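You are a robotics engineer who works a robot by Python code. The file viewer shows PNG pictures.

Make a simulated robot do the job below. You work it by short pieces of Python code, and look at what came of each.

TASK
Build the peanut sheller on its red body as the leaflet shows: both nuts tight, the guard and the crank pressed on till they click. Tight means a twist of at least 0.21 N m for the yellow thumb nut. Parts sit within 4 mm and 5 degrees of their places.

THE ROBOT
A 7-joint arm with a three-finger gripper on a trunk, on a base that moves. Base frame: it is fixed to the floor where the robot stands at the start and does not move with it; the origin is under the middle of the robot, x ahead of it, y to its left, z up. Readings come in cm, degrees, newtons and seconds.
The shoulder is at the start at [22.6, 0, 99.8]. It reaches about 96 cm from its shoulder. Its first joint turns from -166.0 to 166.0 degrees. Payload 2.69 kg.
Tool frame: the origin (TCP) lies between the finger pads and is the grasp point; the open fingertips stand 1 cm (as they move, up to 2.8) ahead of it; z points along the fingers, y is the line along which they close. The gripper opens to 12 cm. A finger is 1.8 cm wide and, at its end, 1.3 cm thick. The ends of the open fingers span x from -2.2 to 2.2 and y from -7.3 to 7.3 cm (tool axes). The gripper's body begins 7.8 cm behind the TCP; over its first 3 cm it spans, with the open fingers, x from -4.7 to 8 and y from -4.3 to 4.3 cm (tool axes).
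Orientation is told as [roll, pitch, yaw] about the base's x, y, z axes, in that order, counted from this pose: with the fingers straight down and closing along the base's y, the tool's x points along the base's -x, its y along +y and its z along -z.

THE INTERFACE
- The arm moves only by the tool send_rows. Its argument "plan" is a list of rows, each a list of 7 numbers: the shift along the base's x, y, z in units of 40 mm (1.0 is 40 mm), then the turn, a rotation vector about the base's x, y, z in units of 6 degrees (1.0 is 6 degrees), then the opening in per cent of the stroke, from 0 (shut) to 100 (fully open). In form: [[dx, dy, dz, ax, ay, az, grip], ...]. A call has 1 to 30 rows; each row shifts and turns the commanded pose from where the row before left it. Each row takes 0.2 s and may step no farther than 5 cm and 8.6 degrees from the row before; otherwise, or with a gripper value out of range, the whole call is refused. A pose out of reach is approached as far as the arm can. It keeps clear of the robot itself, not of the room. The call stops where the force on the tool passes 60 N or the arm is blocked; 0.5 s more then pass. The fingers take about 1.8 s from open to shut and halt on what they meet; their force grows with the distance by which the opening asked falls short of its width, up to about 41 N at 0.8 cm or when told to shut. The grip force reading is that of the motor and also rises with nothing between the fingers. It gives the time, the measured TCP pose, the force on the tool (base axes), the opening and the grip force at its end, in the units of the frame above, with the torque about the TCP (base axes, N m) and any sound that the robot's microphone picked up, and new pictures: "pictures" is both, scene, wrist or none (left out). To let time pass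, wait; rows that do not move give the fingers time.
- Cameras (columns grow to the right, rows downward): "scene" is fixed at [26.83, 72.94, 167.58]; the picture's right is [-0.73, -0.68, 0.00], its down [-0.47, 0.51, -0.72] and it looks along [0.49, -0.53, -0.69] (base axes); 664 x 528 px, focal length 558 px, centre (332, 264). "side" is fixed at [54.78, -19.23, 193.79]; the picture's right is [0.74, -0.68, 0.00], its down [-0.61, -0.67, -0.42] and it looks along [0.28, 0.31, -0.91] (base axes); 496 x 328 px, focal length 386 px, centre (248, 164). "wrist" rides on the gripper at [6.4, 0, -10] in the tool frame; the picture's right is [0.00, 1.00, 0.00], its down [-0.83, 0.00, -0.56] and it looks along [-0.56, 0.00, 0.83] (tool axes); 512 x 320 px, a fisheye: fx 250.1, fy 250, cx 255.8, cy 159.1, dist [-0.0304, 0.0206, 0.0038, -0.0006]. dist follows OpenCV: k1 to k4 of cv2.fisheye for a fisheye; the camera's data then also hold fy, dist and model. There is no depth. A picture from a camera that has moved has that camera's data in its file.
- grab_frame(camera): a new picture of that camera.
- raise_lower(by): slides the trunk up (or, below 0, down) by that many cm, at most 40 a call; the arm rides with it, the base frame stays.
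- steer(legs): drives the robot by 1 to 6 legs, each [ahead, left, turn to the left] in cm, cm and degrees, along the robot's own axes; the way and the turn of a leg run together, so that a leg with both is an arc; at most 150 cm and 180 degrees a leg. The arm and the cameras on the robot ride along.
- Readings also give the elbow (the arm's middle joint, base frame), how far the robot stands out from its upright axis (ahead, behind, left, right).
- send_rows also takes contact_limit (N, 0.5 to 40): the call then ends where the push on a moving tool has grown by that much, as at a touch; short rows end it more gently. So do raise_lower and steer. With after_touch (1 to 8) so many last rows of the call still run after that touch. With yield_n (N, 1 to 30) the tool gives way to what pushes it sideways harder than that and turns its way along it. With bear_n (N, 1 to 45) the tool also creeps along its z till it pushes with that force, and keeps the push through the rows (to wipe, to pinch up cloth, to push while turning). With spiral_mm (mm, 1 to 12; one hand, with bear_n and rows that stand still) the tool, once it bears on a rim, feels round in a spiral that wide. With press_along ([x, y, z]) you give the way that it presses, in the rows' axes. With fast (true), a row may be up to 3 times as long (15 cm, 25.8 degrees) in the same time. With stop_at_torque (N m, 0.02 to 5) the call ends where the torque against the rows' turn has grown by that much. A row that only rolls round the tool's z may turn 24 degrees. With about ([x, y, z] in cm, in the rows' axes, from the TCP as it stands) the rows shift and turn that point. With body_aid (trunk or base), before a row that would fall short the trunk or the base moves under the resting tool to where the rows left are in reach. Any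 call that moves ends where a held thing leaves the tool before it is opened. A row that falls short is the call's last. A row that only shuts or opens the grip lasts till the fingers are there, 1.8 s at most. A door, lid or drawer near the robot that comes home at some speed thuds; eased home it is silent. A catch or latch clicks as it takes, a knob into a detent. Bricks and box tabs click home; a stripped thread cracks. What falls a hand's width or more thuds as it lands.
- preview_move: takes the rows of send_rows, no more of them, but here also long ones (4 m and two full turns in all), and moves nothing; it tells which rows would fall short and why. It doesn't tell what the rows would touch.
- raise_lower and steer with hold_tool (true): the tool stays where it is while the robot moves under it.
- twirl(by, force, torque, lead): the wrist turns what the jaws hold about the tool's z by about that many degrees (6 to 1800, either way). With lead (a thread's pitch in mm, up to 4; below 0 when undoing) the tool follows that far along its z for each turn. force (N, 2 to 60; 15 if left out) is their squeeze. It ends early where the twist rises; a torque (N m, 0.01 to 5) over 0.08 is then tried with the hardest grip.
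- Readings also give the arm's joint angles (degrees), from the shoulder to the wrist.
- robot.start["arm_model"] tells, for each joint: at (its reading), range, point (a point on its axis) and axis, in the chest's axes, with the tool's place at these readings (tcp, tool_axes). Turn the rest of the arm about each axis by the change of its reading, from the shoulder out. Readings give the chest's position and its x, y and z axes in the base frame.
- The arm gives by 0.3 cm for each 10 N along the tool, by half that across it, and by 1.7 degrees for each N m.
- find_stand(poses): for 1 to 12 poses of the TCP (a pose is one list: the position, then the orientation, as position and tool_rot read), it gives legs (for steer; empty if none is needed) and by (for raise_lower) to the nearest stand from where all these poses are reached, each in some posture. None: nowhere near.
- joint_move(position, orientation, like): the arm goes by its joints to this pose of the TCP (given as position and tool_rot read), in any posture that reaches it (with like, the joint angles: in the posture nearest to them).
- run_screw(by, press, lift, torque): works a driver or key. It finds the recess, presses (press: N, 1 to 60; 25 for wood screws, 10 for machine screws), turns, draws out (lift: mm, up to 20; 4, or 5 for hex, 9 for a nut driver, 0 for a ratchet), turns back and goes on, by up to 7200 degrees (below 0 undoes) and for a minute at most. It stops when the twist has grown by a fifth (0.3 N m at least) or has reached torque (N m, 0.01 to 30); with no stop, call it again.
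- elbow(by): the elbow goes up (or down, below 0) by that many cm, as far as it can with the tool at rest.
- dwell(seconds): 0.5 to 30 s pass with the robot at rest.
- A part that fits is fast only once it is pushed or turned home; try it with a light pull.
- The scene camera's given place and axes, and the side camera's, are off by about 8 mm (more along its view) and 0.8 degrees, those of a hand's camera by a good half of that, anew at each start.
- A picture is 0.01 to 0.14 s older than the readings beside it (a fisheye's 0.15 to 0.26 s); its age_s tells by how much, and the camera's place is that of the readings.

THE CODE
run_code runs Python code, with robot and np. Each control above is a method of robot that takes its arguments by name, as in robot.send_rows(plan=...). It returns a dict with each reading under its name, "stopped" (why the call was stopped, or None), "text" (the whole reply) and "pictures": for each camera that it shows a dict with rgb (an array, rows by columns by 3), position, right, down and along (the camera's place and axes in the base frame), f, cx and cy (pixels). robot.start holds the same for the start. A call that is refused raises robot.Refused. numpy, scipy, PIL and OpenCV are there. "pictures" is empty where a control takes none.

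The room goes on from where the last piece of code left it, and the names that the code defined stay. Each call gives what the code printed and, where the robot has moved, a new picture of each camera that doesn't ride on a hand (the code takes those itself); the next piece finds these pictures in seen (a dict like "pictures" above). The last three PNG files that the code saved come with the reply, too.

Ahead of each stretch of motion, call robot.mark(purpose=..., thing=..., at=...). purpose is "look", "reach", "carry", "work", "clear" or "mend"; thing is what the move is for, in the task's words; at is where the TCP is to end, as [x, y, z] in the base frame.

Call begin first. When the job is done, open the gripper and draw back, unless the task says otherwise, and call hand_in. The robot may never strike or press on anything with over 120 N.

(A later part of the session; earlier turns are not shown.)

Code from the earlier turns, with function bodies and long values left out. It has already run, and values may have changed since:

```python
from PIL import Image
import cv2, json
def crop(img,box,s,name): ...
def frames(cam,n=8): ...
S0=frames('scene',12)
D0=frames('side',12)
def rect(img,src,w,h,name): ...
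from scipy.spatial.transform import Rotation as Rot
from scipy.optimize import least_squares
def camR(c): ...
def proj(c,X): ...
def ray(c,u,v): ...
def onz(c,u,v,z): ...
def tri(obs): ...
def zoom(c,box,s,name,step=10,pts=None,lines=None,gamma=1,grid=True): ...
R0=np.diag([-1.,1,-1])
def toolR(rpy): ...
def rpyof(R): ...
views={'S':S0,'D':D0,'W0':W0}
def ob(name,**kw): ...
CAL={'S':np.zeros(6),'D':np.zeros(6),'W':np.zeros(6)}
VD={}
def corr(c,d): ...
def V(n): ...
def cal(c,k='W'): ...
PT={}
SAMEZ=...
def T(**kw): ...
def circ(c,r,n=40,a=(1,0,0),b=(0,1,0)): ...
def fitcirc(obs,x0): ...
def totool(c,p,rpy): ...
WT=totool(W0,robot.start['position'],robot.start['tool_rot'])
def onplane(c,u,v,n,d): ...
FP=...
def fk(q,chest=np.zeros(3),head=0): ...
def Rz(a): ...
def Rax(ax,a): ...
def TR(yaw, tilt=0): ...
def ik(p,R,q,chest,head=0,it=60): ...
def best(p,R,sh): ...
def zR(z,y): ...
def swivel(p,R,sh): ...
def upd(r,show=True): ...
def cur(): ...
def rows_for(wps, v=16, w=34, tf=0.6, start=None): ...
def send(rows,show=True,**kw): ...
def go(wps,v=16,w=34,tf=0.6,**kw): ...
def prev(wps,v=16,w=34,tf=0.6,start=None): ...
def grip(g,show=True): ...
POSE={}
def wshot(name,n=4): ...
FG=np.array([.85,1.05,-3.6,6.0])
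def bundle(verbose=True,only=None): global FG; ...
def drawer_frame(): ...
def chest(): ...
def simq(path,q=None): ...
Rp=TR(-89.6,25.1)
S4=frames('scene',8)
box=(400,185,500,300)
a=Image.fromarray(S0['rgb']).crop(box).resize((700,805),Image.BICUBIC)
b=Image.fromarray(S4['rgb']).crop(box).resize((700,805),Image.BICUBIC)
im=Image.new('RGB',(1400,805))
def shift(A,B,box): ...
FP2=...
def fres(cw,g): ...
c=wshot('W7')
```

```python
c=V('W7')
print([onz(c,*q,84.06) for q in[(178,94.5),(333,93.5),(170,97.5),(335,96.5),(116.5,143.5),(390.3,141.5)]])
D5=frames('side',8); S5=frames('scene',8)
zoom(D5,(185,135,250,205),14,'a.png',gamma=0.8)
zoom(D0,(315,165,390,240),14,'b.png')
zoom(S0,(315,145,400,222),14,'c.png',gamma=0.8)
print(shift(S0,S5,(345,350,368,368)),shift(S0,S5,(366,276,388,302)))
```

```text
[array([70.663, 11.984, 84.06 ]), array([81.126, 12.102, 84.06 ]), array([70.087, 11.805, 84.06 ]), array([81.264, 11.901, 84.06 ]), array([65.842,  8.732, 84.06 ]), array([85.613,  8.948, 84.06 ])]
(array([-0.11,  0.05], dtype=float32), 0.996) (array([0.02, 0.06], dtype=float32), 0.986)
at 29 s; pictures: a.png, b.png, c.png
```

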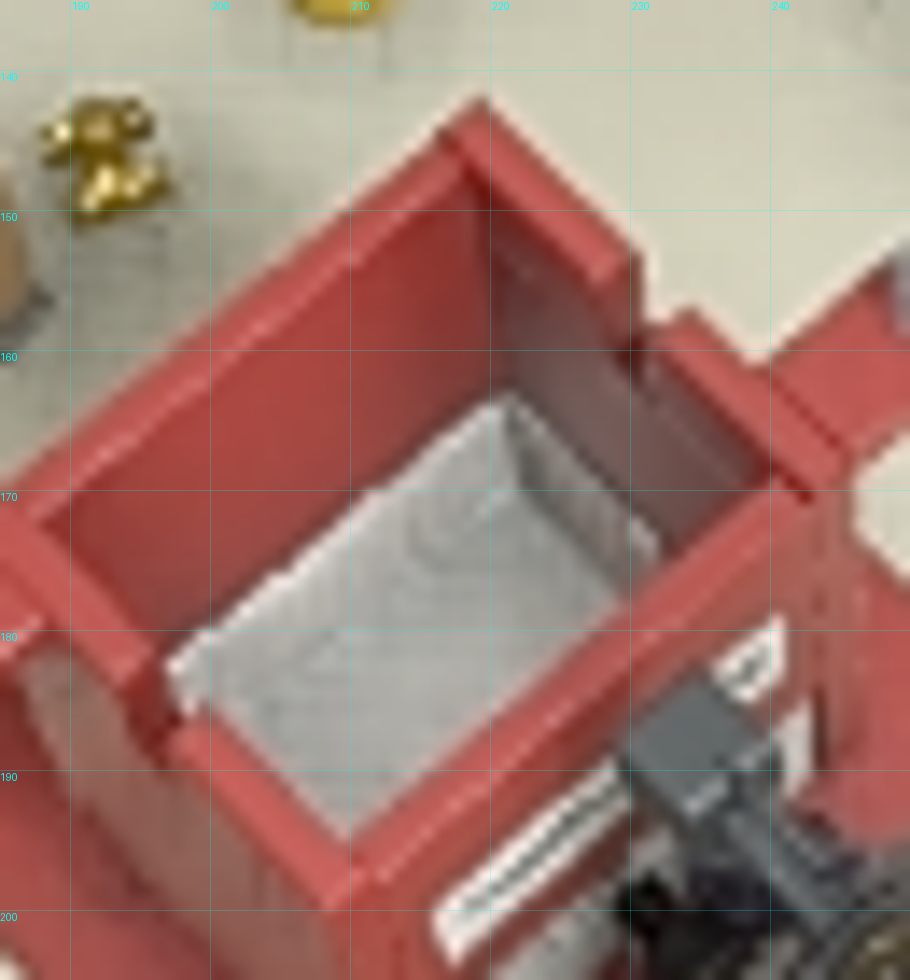

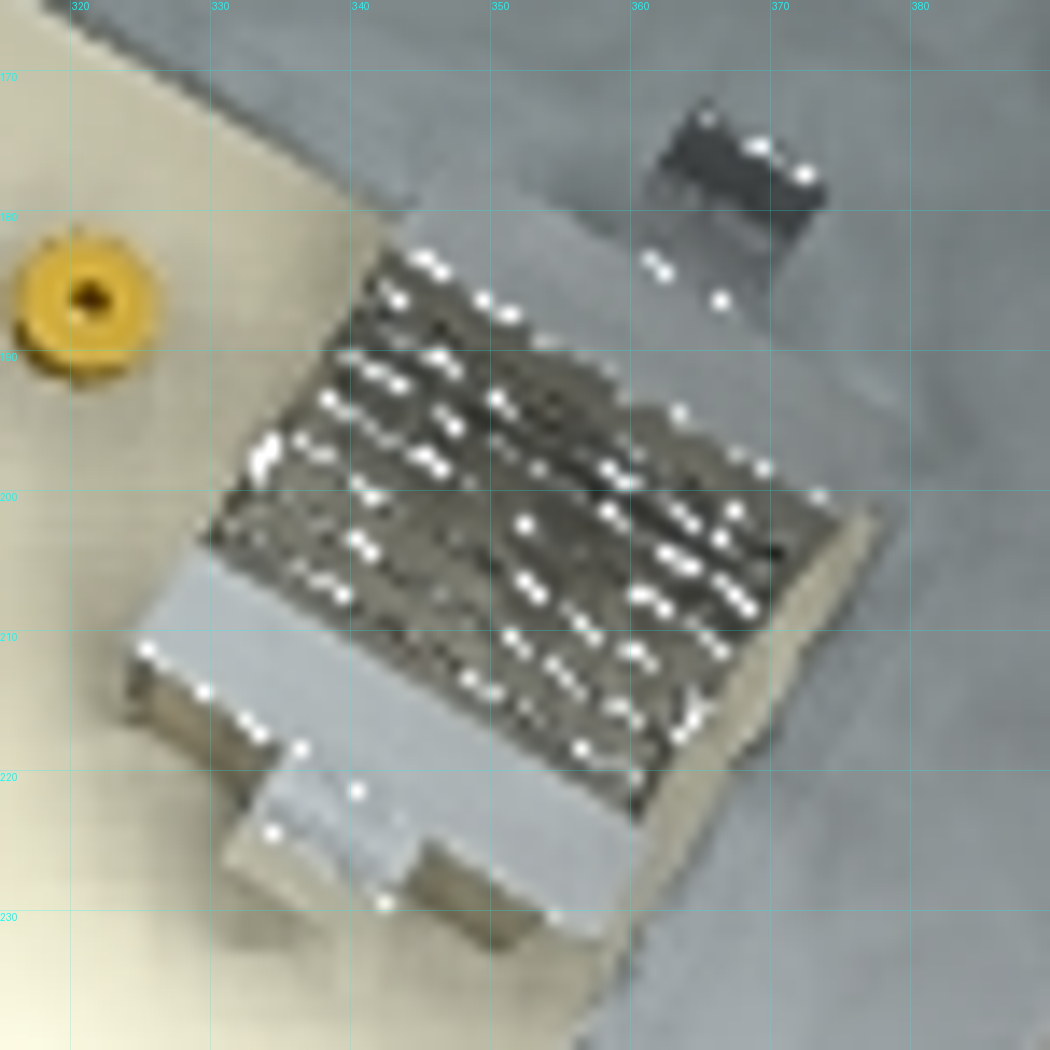

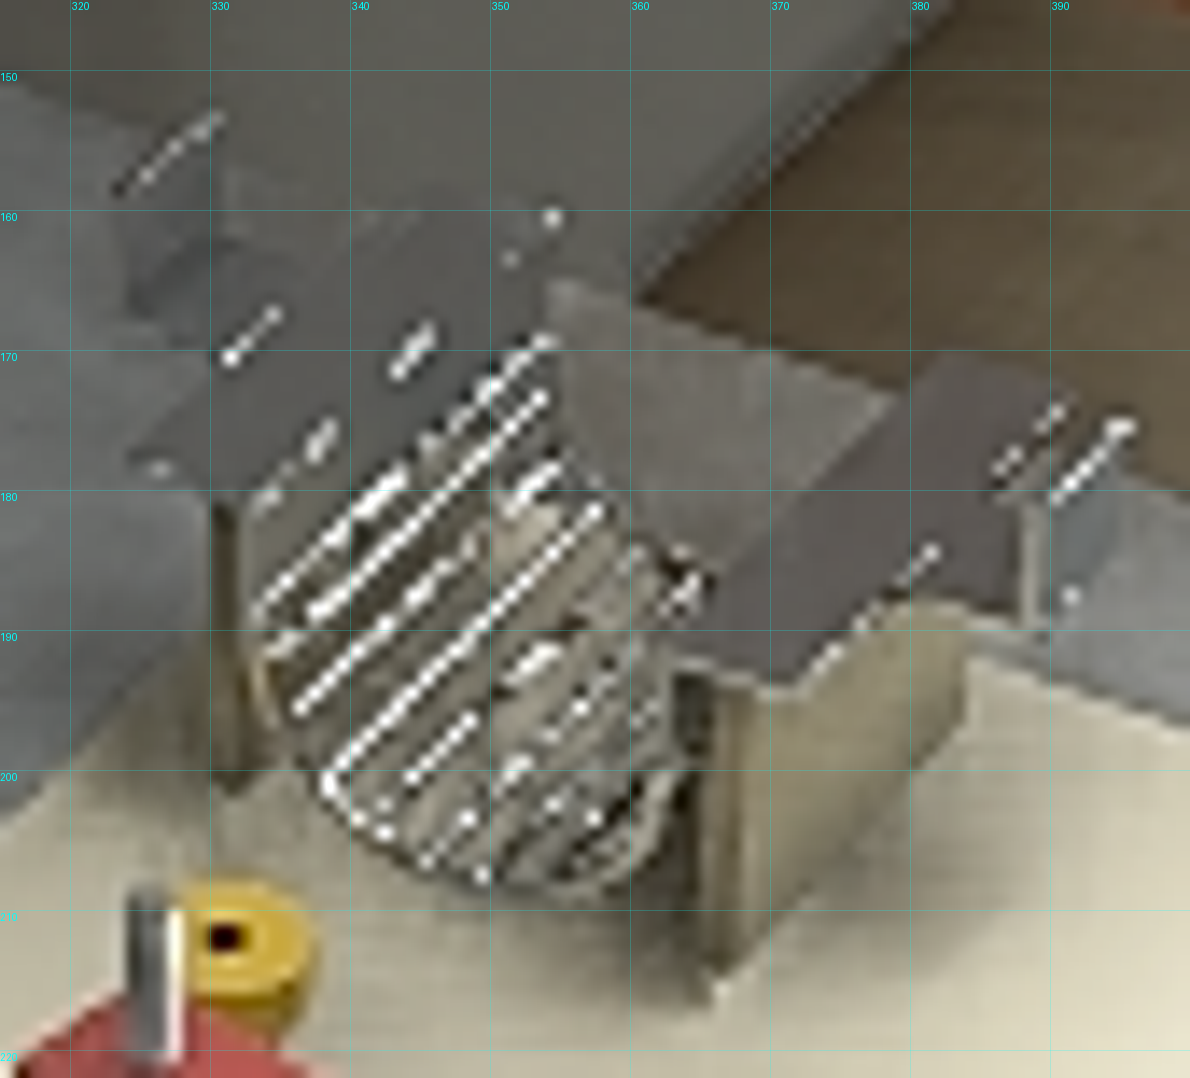

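```python
S,D=V('S'),V('D')
print('drawer back',[onz(D,*q,88.62) for q in[(196.5,182.3),(221.2,162.7)]])
print('floor back corner',onz(D,222.3,168.3,84.06),onz(V('W1'),344.5,103.5,84.06))
for z in(99.0,99.2): print('back wall inner top',z,[onz(D,*q,z) for q in[(218.3,147.7),(188,172.3)]],onz(V('W1'),394,65,z),onz(S,311,252.7,z),'outer',onz(S,306.3,255,z),onz(D,216.3,145.7,z))
print('long wall top',T(S=(311,252.7),D=(218.3,147.7)),T(S=(386.5,255.7),D=(209.5,195),W1=(321.5,62)))
print('far tab',T(S=(323,158.7),D=(365.3,172.3),W1=(185.5,236.3)),T(S=(331,153),D=(374.2,178.3),W1=(172,237.7)))
print('near tab',T(S=(388.3,181.3),D=(333.3,223)),T(S=(395.8,175),D=(343,229.7)))
print('flanges',T(S=(371,194.7),D=(324,211)),T(S=(391.5,173),D=(357.7,232)),T(S=(324,177.7),D=(347,175.5),W1=(198,218.5)),T(S=(362.5,191.7),D=(329,204)),T(S=(382,170),D=(361.5,224),W1=(134,190)))
```

```text
drawer back [array([71.449, 22.04 , 88.62 ]), array([80.906, 21.944, 88.62 ])]
floor back corner [81.042 22.051 84.06 ] [81.063 22.147 84.06 ]
back wall inner top 99.0 [array([80.702, 21.854, 99.   ]), array([69.949, 21.725, 99.   ])] [70.026 21.886 99.   ] [80.739 21.745 99.   ] outer [80.91  22.782 99.   ] [80.696 22.695 99.   ]
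back wall inner top 99.2 [array([80.648, 21.767, 99.2  ]), array([69.917, 21.638, 99.2  ])] [69.991 21.762 99.2  ] [80.58  21.898 99.2  ] outer [80.75  22.932 99.2  ] [80.641 22.606 99.2  ]
long wall top (array([80.66, 21.81, 99.11]), [[0.0, -0.1], [-0.0, 0.0]]) (array([70.3 , 12.83, 99.17]), [[-0.4, -0.4], [0.9, -0.5], [0.4, -3.2]])
far tab (array([108.32,  -9.51,  92.3 ]), [[-0.2, 0.4], [-0.2, 0.1], [-0.5, 0.4]]) (array([108.52, -12.52,  92.68]), [[-0.3, -0.3], [-0.1, 0.4], [0.0, -0.0]])
near tab (array([ 90.68, -13.43,  92.36]), [[0.2, 0.0], [0.1, -0.2]]) (array([ 91.05, -16.48,  92.53]), [[-0.3, -0.2], [-0.1, 0.3]])
flanges (array([92.17, -9.2 , 89.95]), [[0.2, 0.1], [0.1, -0.2]]) (array([ 94.51, -19.52,  89.95]), [[-0.1, -0.1], [-0.0, 0.1]]) (array([104.88,  -6.4 ,  89.91]), [[-0.0, 0.3], [-0.1, 0.2], [-0.1, 0.5]]) (array([94.61, -8.79, 89.87]), [[-0.3, -0.2], [-0.1, 0.2]]) (array([ 96.89, -18.82,  90.15]), [[0.2, -0.4], [0.1, 0.3], [0.8, -0.1]])
at 29 s; pictures: none, as the robot has not moved
```

```python
def hx(a,b):
    (c1,u1,v1),(c2,u2,v2)=a,b; d1=ray(c1,u1,v1)[:2]; d2=ray(c2,u2,v2)[:2]
    t=np.linalg.solve(np.c_[d1,-d2],c2['position'][:2]-c1['position'][:2]); return c1['position'][:2]+t[0]*d1
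print('shelf post',hx((S,448,130),(D,400,280)))
p,R=cur()
TAB=np.array([90.87,-14.95,92.45]); Rs=TR(12.55-90)
robot.mark(purpose='clear',thing='drawer',at=list(p-6*R[:,2]))
wps=[(p-7*R[:,2],R,24,12),((85,-7,102),TR(-82,8)),((TAB[0],TAB[1],101.5),Rs),((TAB[0],TAB[1],98),Rs,24,9)]
prev(wps)
rows,_=rows_for(wps)
robot.mark(purpose='reach',thing='screen',at=[TAB[0],TAB[1],93.0])
send(rows)
c=wshot('W8'); zoom(c,(0,0,512,320),2.8,'a.png',step=20,pts=list(PT.values())+[TAB],grid=False)
```

```text
shelf post [ 89.108 -33.643]
17 rows: every row is in reach
t 32.3 stop None p [90.94, -15.04, 97.96] rot [-0.2, 0.1, -77.2] F [0.8, -0.1, 0.0] M [0.02, -0.03, 0.0] open 2.85 ff 0.1 q [63.3, 105.1, -82.2, 71.8, -77.8, 102.1, -91.9] elb [55.77, -18.12, 113.15] chz 103.45 {"joints allow a turn about the tool's z of": [270.0, -80.0]}
at 32 s; pictures: scene, side, a.png
```

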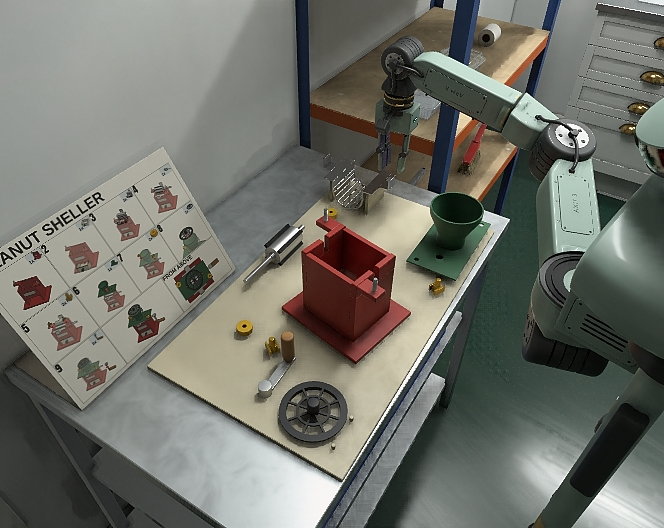

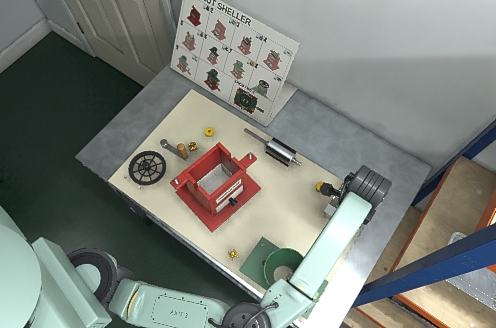

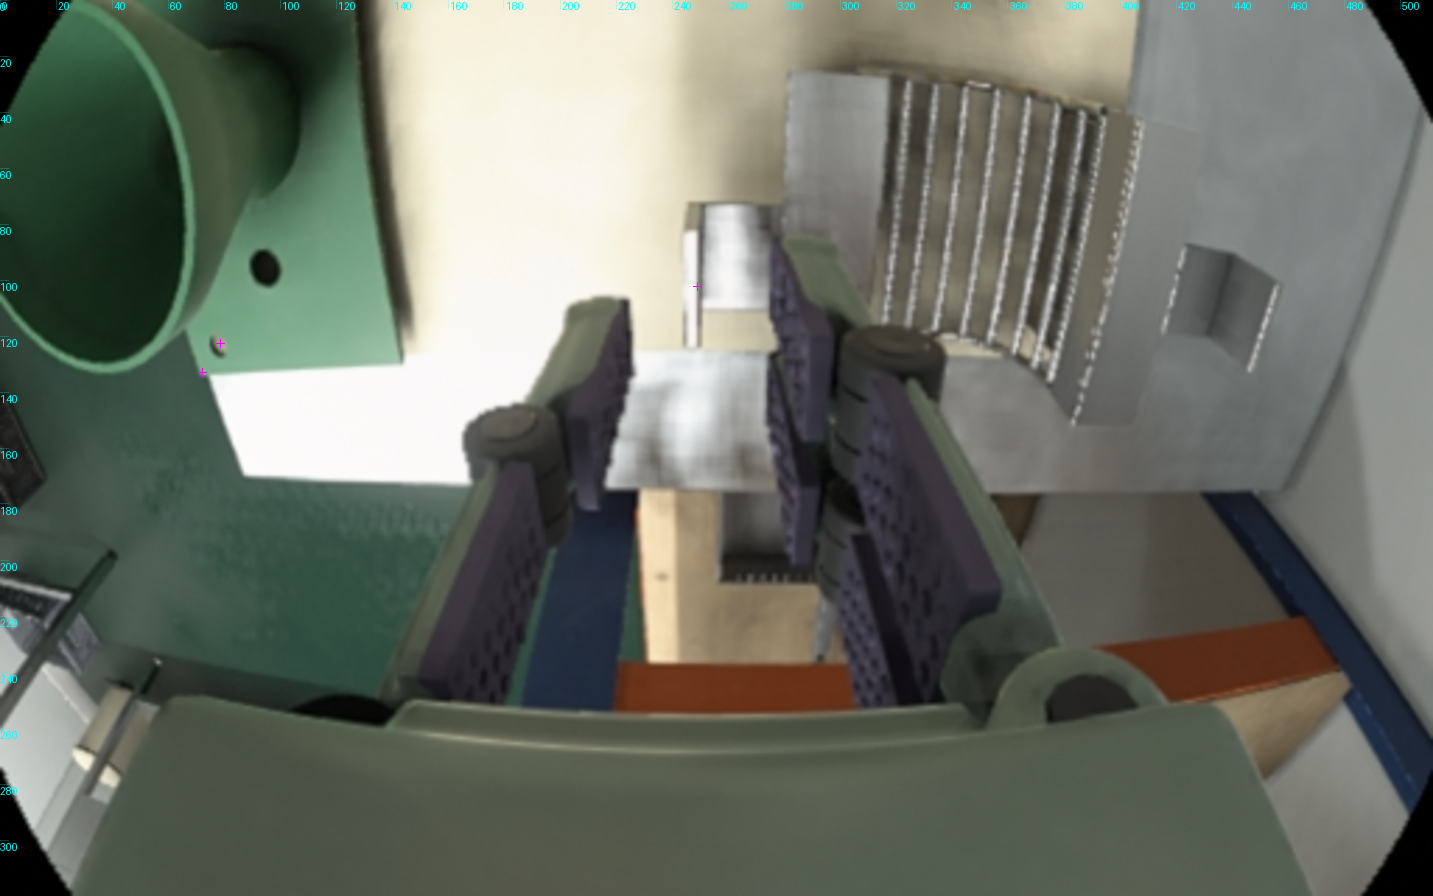

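```python
zoom(views['W8'],(235,15,465,160),6.3,'a.png')
zoom(views['W8'],(0,0,160,150),7,'b.png')
```

```text
at 32 s; pictures: a.png, b.png
```

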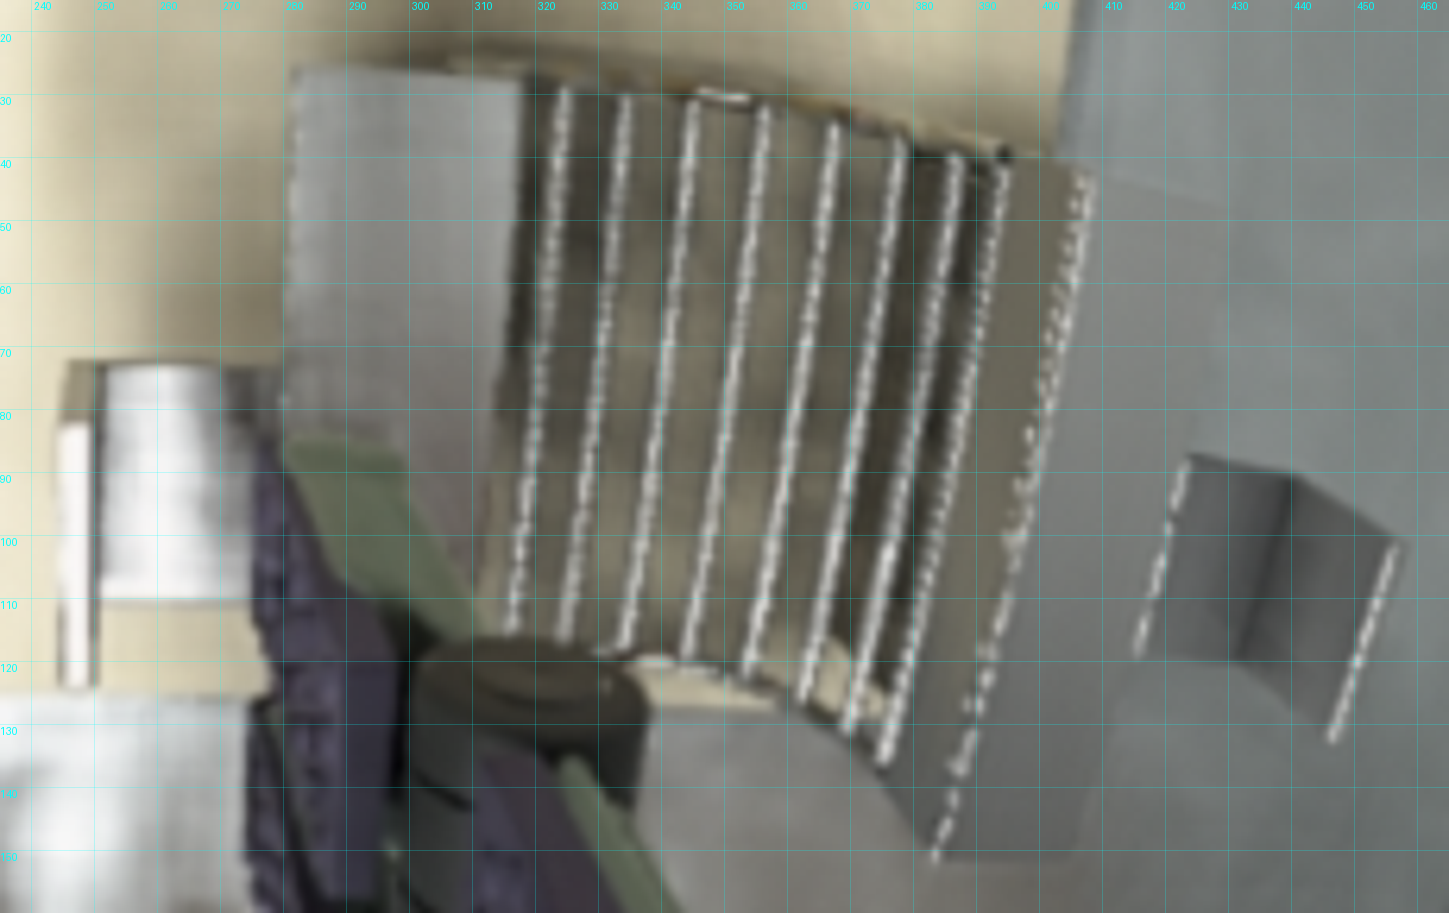

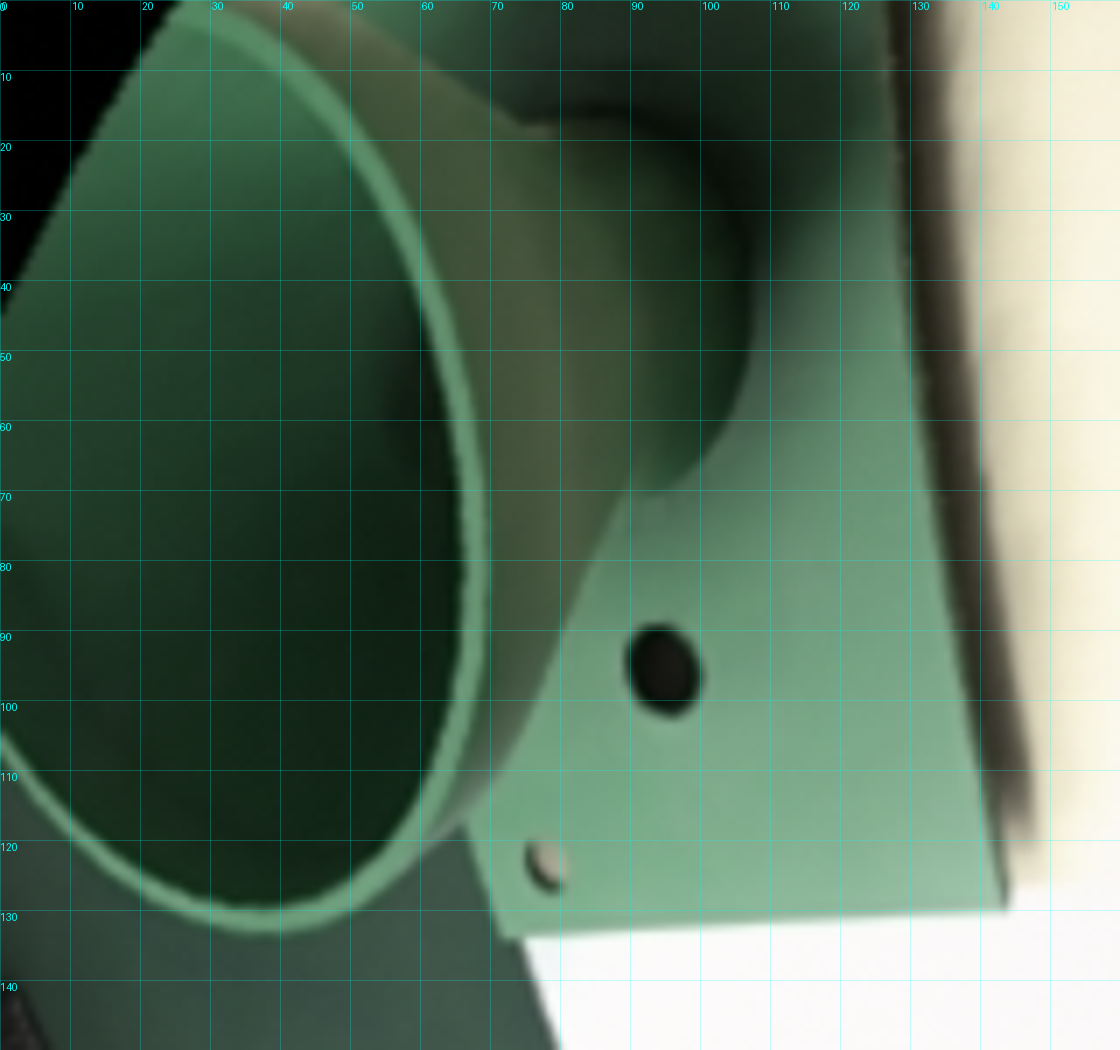

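```python
ob('hb',W8=(78.2,123.6)); ob('H3',W8=(71.6,134.2)); ob('H4',W8=(143.7,130),D=(328.7,282)); ob('hd',W8=(94.9,95.8),D=(302.8,289.7)); SAMEZ[4]+=['H4','hd']
ob('fl1',S=(371,194.7),D=(324,211),W8=(281.5,25.3)); ob('fl2',S=(362.5,191.7),D=(329,204),W8=(317.7,28)); ob('fl3',S=(324,177.7),D=(347,175.5),W8=(430,48))
ob('tn1',S=(388.3,181.3),D=(333.3,223),W8=(247,82)); ob('tn2',S=(395.8,175),D=(343,229.7),W8=(247.2,124.3))
ob('tf1',S=(323,158.7),D=(365.3,172.3),W8=(457,100.5)); ob('tf2',S=(331,153),D=(374.2,178.3),W8=(446.5,133.3))
SAMEZ.append(['fl1','fl2','fl3']); SAMEZ.append(['tn1','tn2','tf1','tf2'])
bundle(only=['Bmm','Bpp','studF','studN','ha','hb','hc','hd','H1','H2','H3','H4','fl1','fl2','fl3','tn1','tn2','tf1','tf2'])
c=V('W8'); zf=PT['fl1'][2]; zt=PT['tn1'][2]
print([onz(c,*q,zf) for q in[(281.5,25.3),(317.7,28),(408,43),(430,48),(383,152),(405.5,152),(251.5,72.3),(251.5,110.5)]])
print([onz(c,*q,zt) for q in[(244.3,82),(249.5,82),(244.7,124.3),(249.7,124.3),(457,100.5),(446.5,133.3)]])
```

```text
{'S': array([-0.59 ,  0.846, -1.319,  0.329, -0.191, -0.945]), 'D': array([ 0.185, -0.024, -0.267, -0.217, -0.339,  0.131]), 'W': array([ 0.455,  0.588, -0.418, -0.248,  0.02 ,  0.391])} [ 0.829  0.846 -3.814  5.988] camera in tool [  6.125   0.217 -10.605] rms 0.7
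Bmm [65.6   8.8  84.11] {'W0': [1.1, 0.5]}
studF [ 84.9   13.47 102.1 ] {'W1': [0.1, 1.1]}
studN [ 65.98  21.2  102.1 ] {'W0': [-1.1, 0.1]}
H1 [75.44 -2.08 84.65] {}
H2 [64.2  -4.53 84.65] {'W4': [-1.4, 0.5], 'W6': [0.3, -1.0]}
H3 [ 68.82 -25.98  84.66] {}
ha [74.04 -3.89 84.66] {}
hb [ 70.33 -24.16  84.66] {}
hc [70.92 -8.02 84.65] {}
Bpp [85.38 25.8  84.11] {}
H4 [ 80.09 -23.42  84.65] {}
hd [ 73.47 -20.03  84.65] {}
fl1 [92.01 -9.38 89.89] {}
fl2 [94.6  -8.84 89.89] {}
fl3 [104.81  -6.58  89.89] {}
tn1 [ 90.46 -13.55  92.43] {}
tn2 [ 91.1  -16.63  92.42] {}
tf1 [108.05  -9.64  92.42] {}
tf2 [108.66 -12.81  92.43] {}
[array([91.995, -9.396, 89.895]), array([94.61 , -8.836, 89.895]), array([102.371,  -7.162,  89.895]), array([104.776,  -6.596,  89.895]), array([104.626, -17.547,  89.895]), array([107.342, -16.899,  89.895]), array([ 90.695, -13.456,  89.895]), array([ 91.38 , -16.567,  89.895])]
[array([ 90.275, -13.593,  92.427]), array([ 90.611, -13.52 ,  92.427]), array([ 90.941, -16.673,  92.427]), array([ 91.289, -16.595,  92.427]), array([107.961,  -9.648,  92.427]), array([108.7  , -12.826,  92.427])]
at 32 s; pictures: none, as the robot has not moved
```

```python
Rs=TR(-77.8); TAB=np.array([90.78,-15.09,92.95])
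robot.mark(purpose='reach',thing='screen',at=list(TAB))
go([(TAB,Rs,14)],v=7,tf=0.4)
grip(0)
c=wshot('W9'); Gs=cur()
robot.mark(purpose='carry',thing='screen',at=[75.5,8.35,102.3])
go([(TAB+[0,0,7.5],Rs)],v=7,tf=0.5)
c=wshot('W10')
zoom(views['W9'],(200,0,512,260),3,'a.png',step=20); zoom(views['W10'],(200,0,512,260),3,'b.png',step=20)
```

```text
t 33.8 stop None p [90.74, -15.01, 93.08] rot [0.3, 0.2, -77.6] F [0.1, 0.5, 3.1] M [0.02, -0.05, 0.01] open 1.65 ff 0.0 q [65.0, 101.3, -84.3, 75.9, -80.1, 97.9, -90.0] elb [55.19, -19.37, 110.8] chz 103.45 {"joints allow a turn about the tool's z of": [270.0, -80.0]}
t 34.8 stop None p [90.79, -15.07, 93.01] rot [0.3, 0.2, -77.6] F [-0.9, -0.2, 0.1] M [0.0, -0.01, -0.01] open 0.39 ff 38.6 q [65.0, 101.2, -84.4, 76.1, -80.2, 97.8, -89.9] elb [55.16, -19.48, 110.81] chz 103.45 {'mean force': [-0.47, -0.29, 1.36], "joints allow a turn about the tool's z of": [270.0, -80.0]}
t 36.9 stop None p [90.8, -15.06, 100.43] rot [-0.5, 0.2, -78.2] F [-0.1, -0.3, -4.7] M [-0.08, 0.38, 0.0] open 0.39 ff 39.4 q [62.5, 107.0, -81.3, 69.3, -76.6, 104.2, -92.0] elb [55.91, -17.62, 114.58] chz 103.44 {"joints allow a turn about the tool's z of": [270.0, -80.0]}
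at 37 s; pictures: scene, side, a.png, b.png
```

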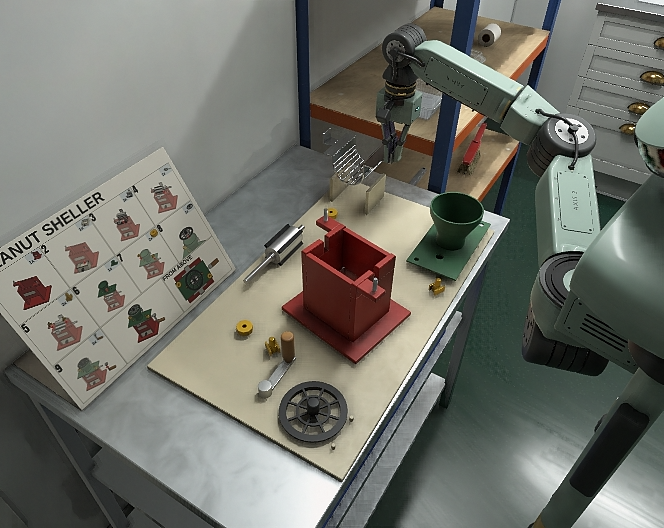

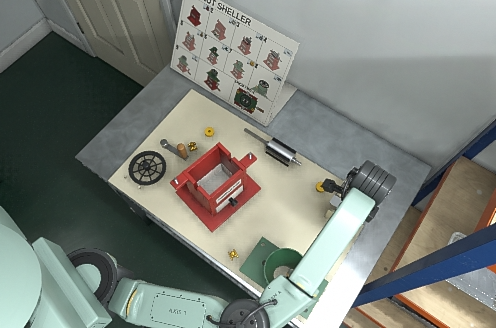

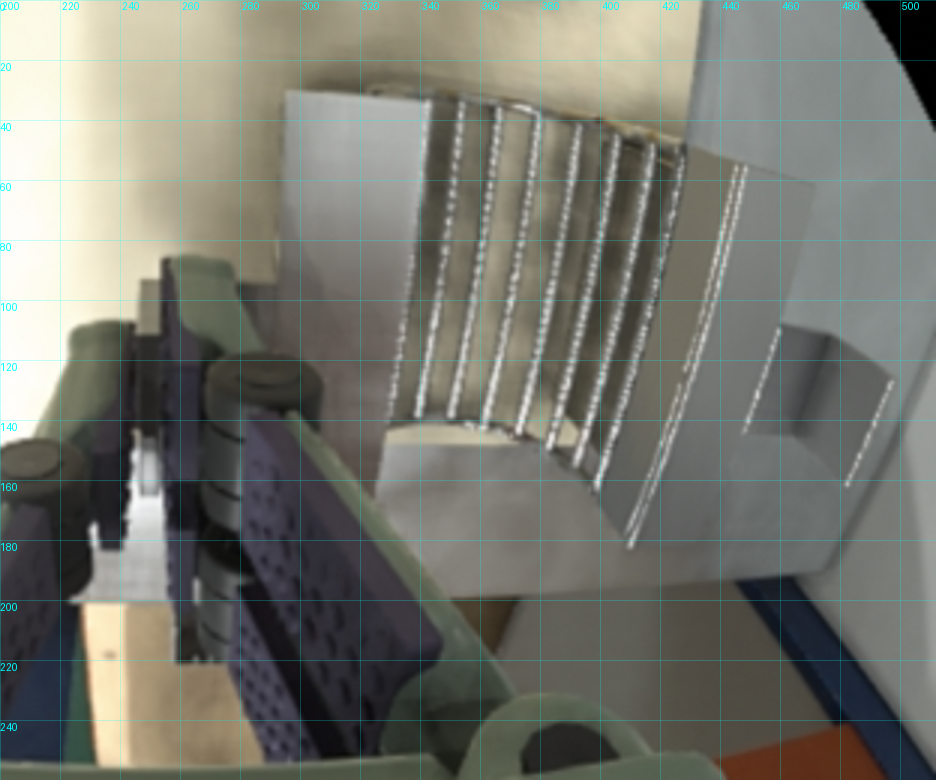

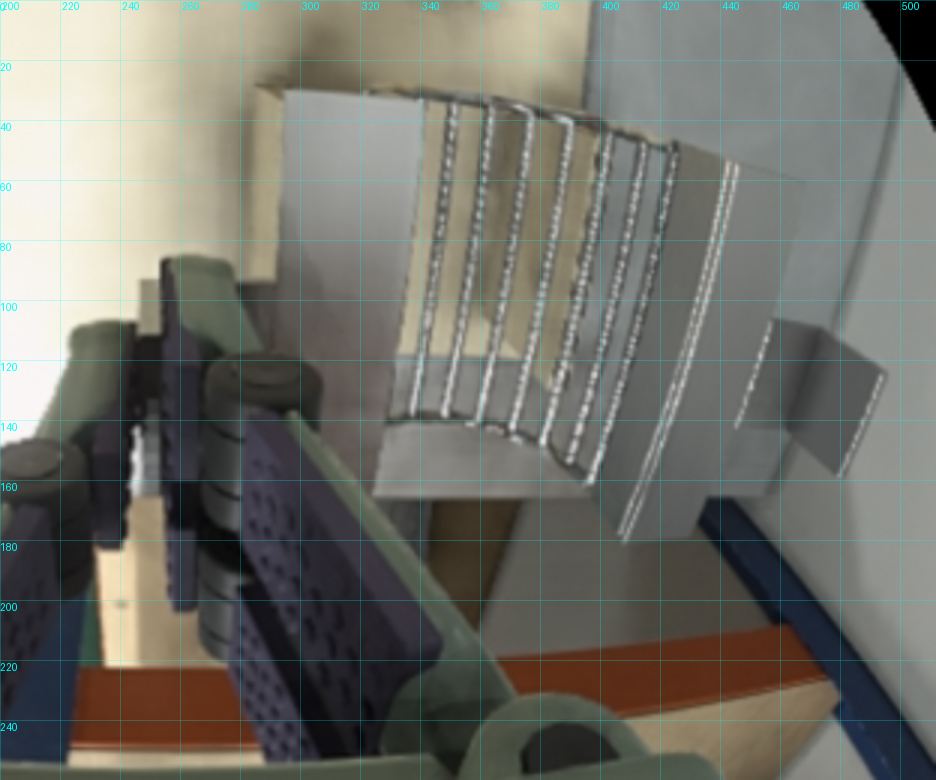

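```python
def pose6(x): return np.array(x[:3]),Rot.from_rotvec(np.radians(x[3:])).as_matrix()
def pnp(obs,x0,prior=None):
    # obs: list of (cam, model pts, pixels)
    def f(x):
        t,R=pose6(x); r=[((proj(c,np.array(M)@R.T+t)-np.array(px))).ravel() for c,M,px in obs]
        if prior is not None: r.append((x-x0)/np.array(prior))
        return np.concatenate(r)
    s=least_squares(f,np.array(x0,float)); return s.x,np.round(s.fun,1)
MS=[(-6.55,5.3,0),(-3.9,5.3,0),(3.95,5.3,0),(3.95,-5.3,0),(9.0,1.6,2.53),(9.0,-1.6,2.53)]
x9,r=pnp([(V('W9'),MS,[(295,30.3),(343.5,33.5),(448.5,55),(409.5,182.5),(497.5,126.5),(482,162)])],[99.6,-13.1,89.9,0,0,12],[1,1,1,1,1,3]); print(x9,r)
x10,r=pnp([(V('W10'),MS,[(294.5,30.3),(341,33),(445.5,54),(407.5,180.5),(495,124),(480,158.5)])],[99.6,-13.1,97.2,0,0,12],[1,1,1,3,3,3]); print(x10,r)
for x,n in((x9,'W9'),(x10,'W10')):
    t,R=pose6(x); p,Rt=POSE[n]; print(n,(t-p)@Rt,np.degrees(Rot.from_matrix(Rt.T@R@(R0.T@Rz(90)).T).as_rotvec()), 'tab base in tool',(t+R@[-9,0,0]-p)@Rt, Rot.from_matrix(R).as_euler('xyz',degrees=True))
S6=frames('scene',8); zoom(S6,(310,115,410,222),10,'a.png',gamma=0.8)
```

```text
[ 99.808 -13.215  90.117   0.313   0.41   12.308] [ 0.6 -0.3 -0.3  0.6 -0.6 -0.3 -1.   0.   0.8 -0.3  0.4  0.3  0.2 -0.1  0.2  0.3  0.4  0.1]
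[ 99.829 -13.218  97.148   0.208   1.697  12.057] [-0.  -0.3  0.4  0.8 -0.6 -0.6 -0.4 -0.3  0.5 -0.4  0.1  0.9  0.2 -0.1 -0.1  0.1  0.6  0. ]
W9 [-0.135  9.191  2.94 ] [0.673 0.155 0.093] tab base in tool [-0.121  0.191  2.835] [ 0.355  0.374 12.309]
W10 [-0.054  9.243  3.201] [ 1.164  0.179 -0.256] tab base in tool [-0.095  0.245  3.018] [ 0.384  1.663 12.064]
at 37 s; pictures: a.png
```

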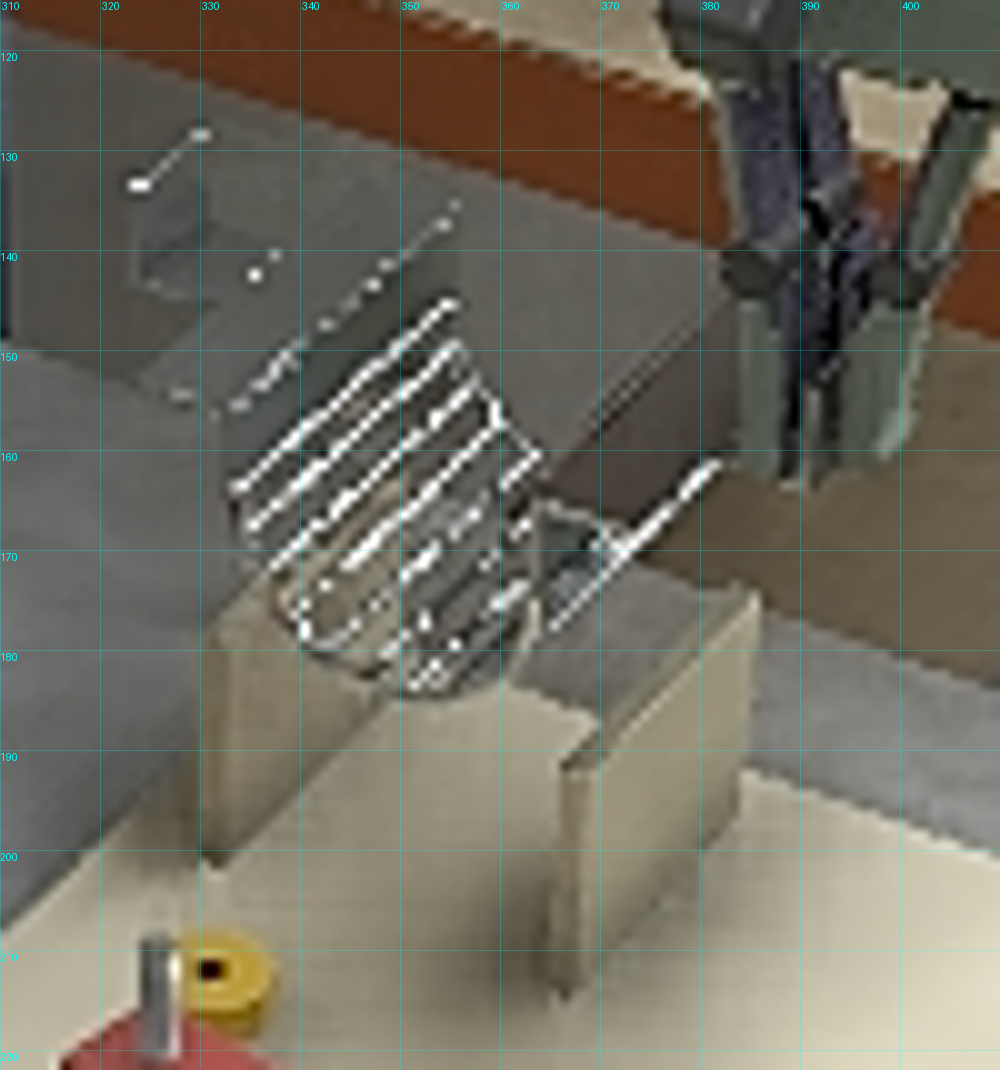

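```python
Rq=Rax([1,0,0],0.7)@TR(0.4)
wps=[((89,-14,106),TR(-70)),((78,-3,111),Rax([1,0,0],0.7)@TR(-12)),((75.5,8.3,111),Rq),((75.5,8.3,110),Rq)]
prev(wps)
robot.mark(purpose='carry',thing='screen',at=[75.5,8.3,102.4])
go(wps,v=14,w=30)
c=wshot('W11'); zoom(c,(150,0,512,260),4,'a.png',step=10,pts=list(PT.values()),grid=False)
```

```text
18 rows: every row is in reach
t 41.3 stop None p [75.43, 8.45, 110.1] rot [0.7, -0.7, 0.4] F [-0.3, 0.5, -4.1] M [-0.43, -0.01, 0.0] open 0.39 ff 39.2 q [66.2, 114.5, -59.4, 106.7, -56.0, 107.8, -127.2] elb [52.62, -17.03, 119.87] chz 103.48 {"joints allow a turn about the tool's z of": [30.0, -50.0]}
at 41 s; pictures: scene, side, a.png
```

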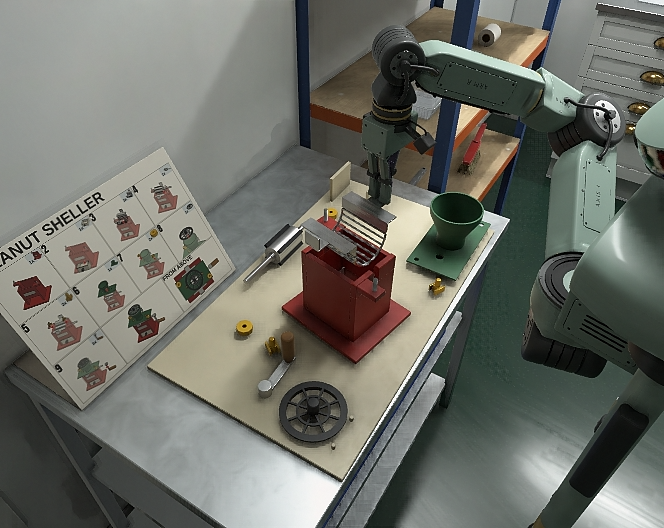

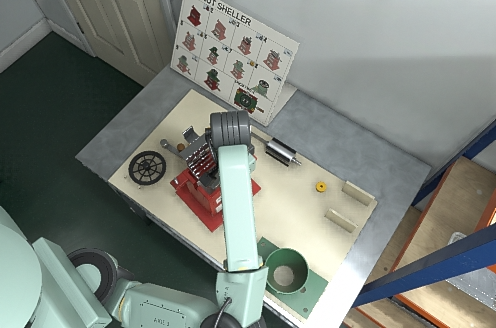

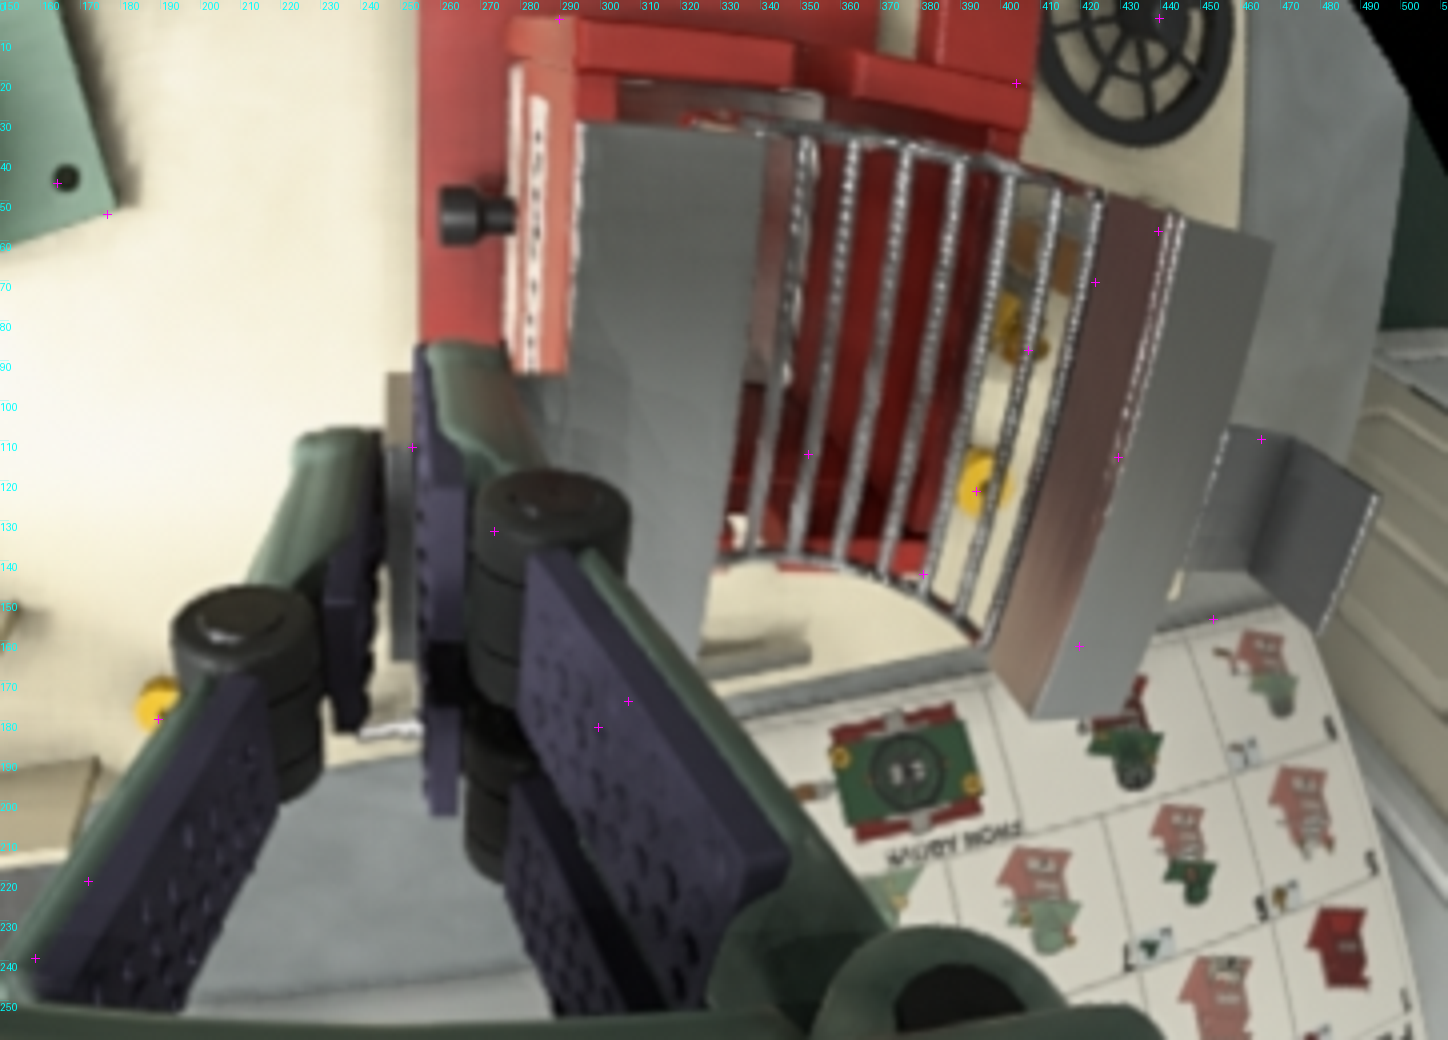

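```python
zoom(views['W11'],(270,0,420,75),9.5,'a.png',gamma=0.8)
zoom(views['W11'],(320,95,505,190),7.5,'b.png',gamma=0.7)
S7=frames('scene',8); zoom(S7,(295,180,410,300),9,'c.png',gamma=0.8)
```

```text
at 41 s; pictures: a.png, b.png, c.png
```

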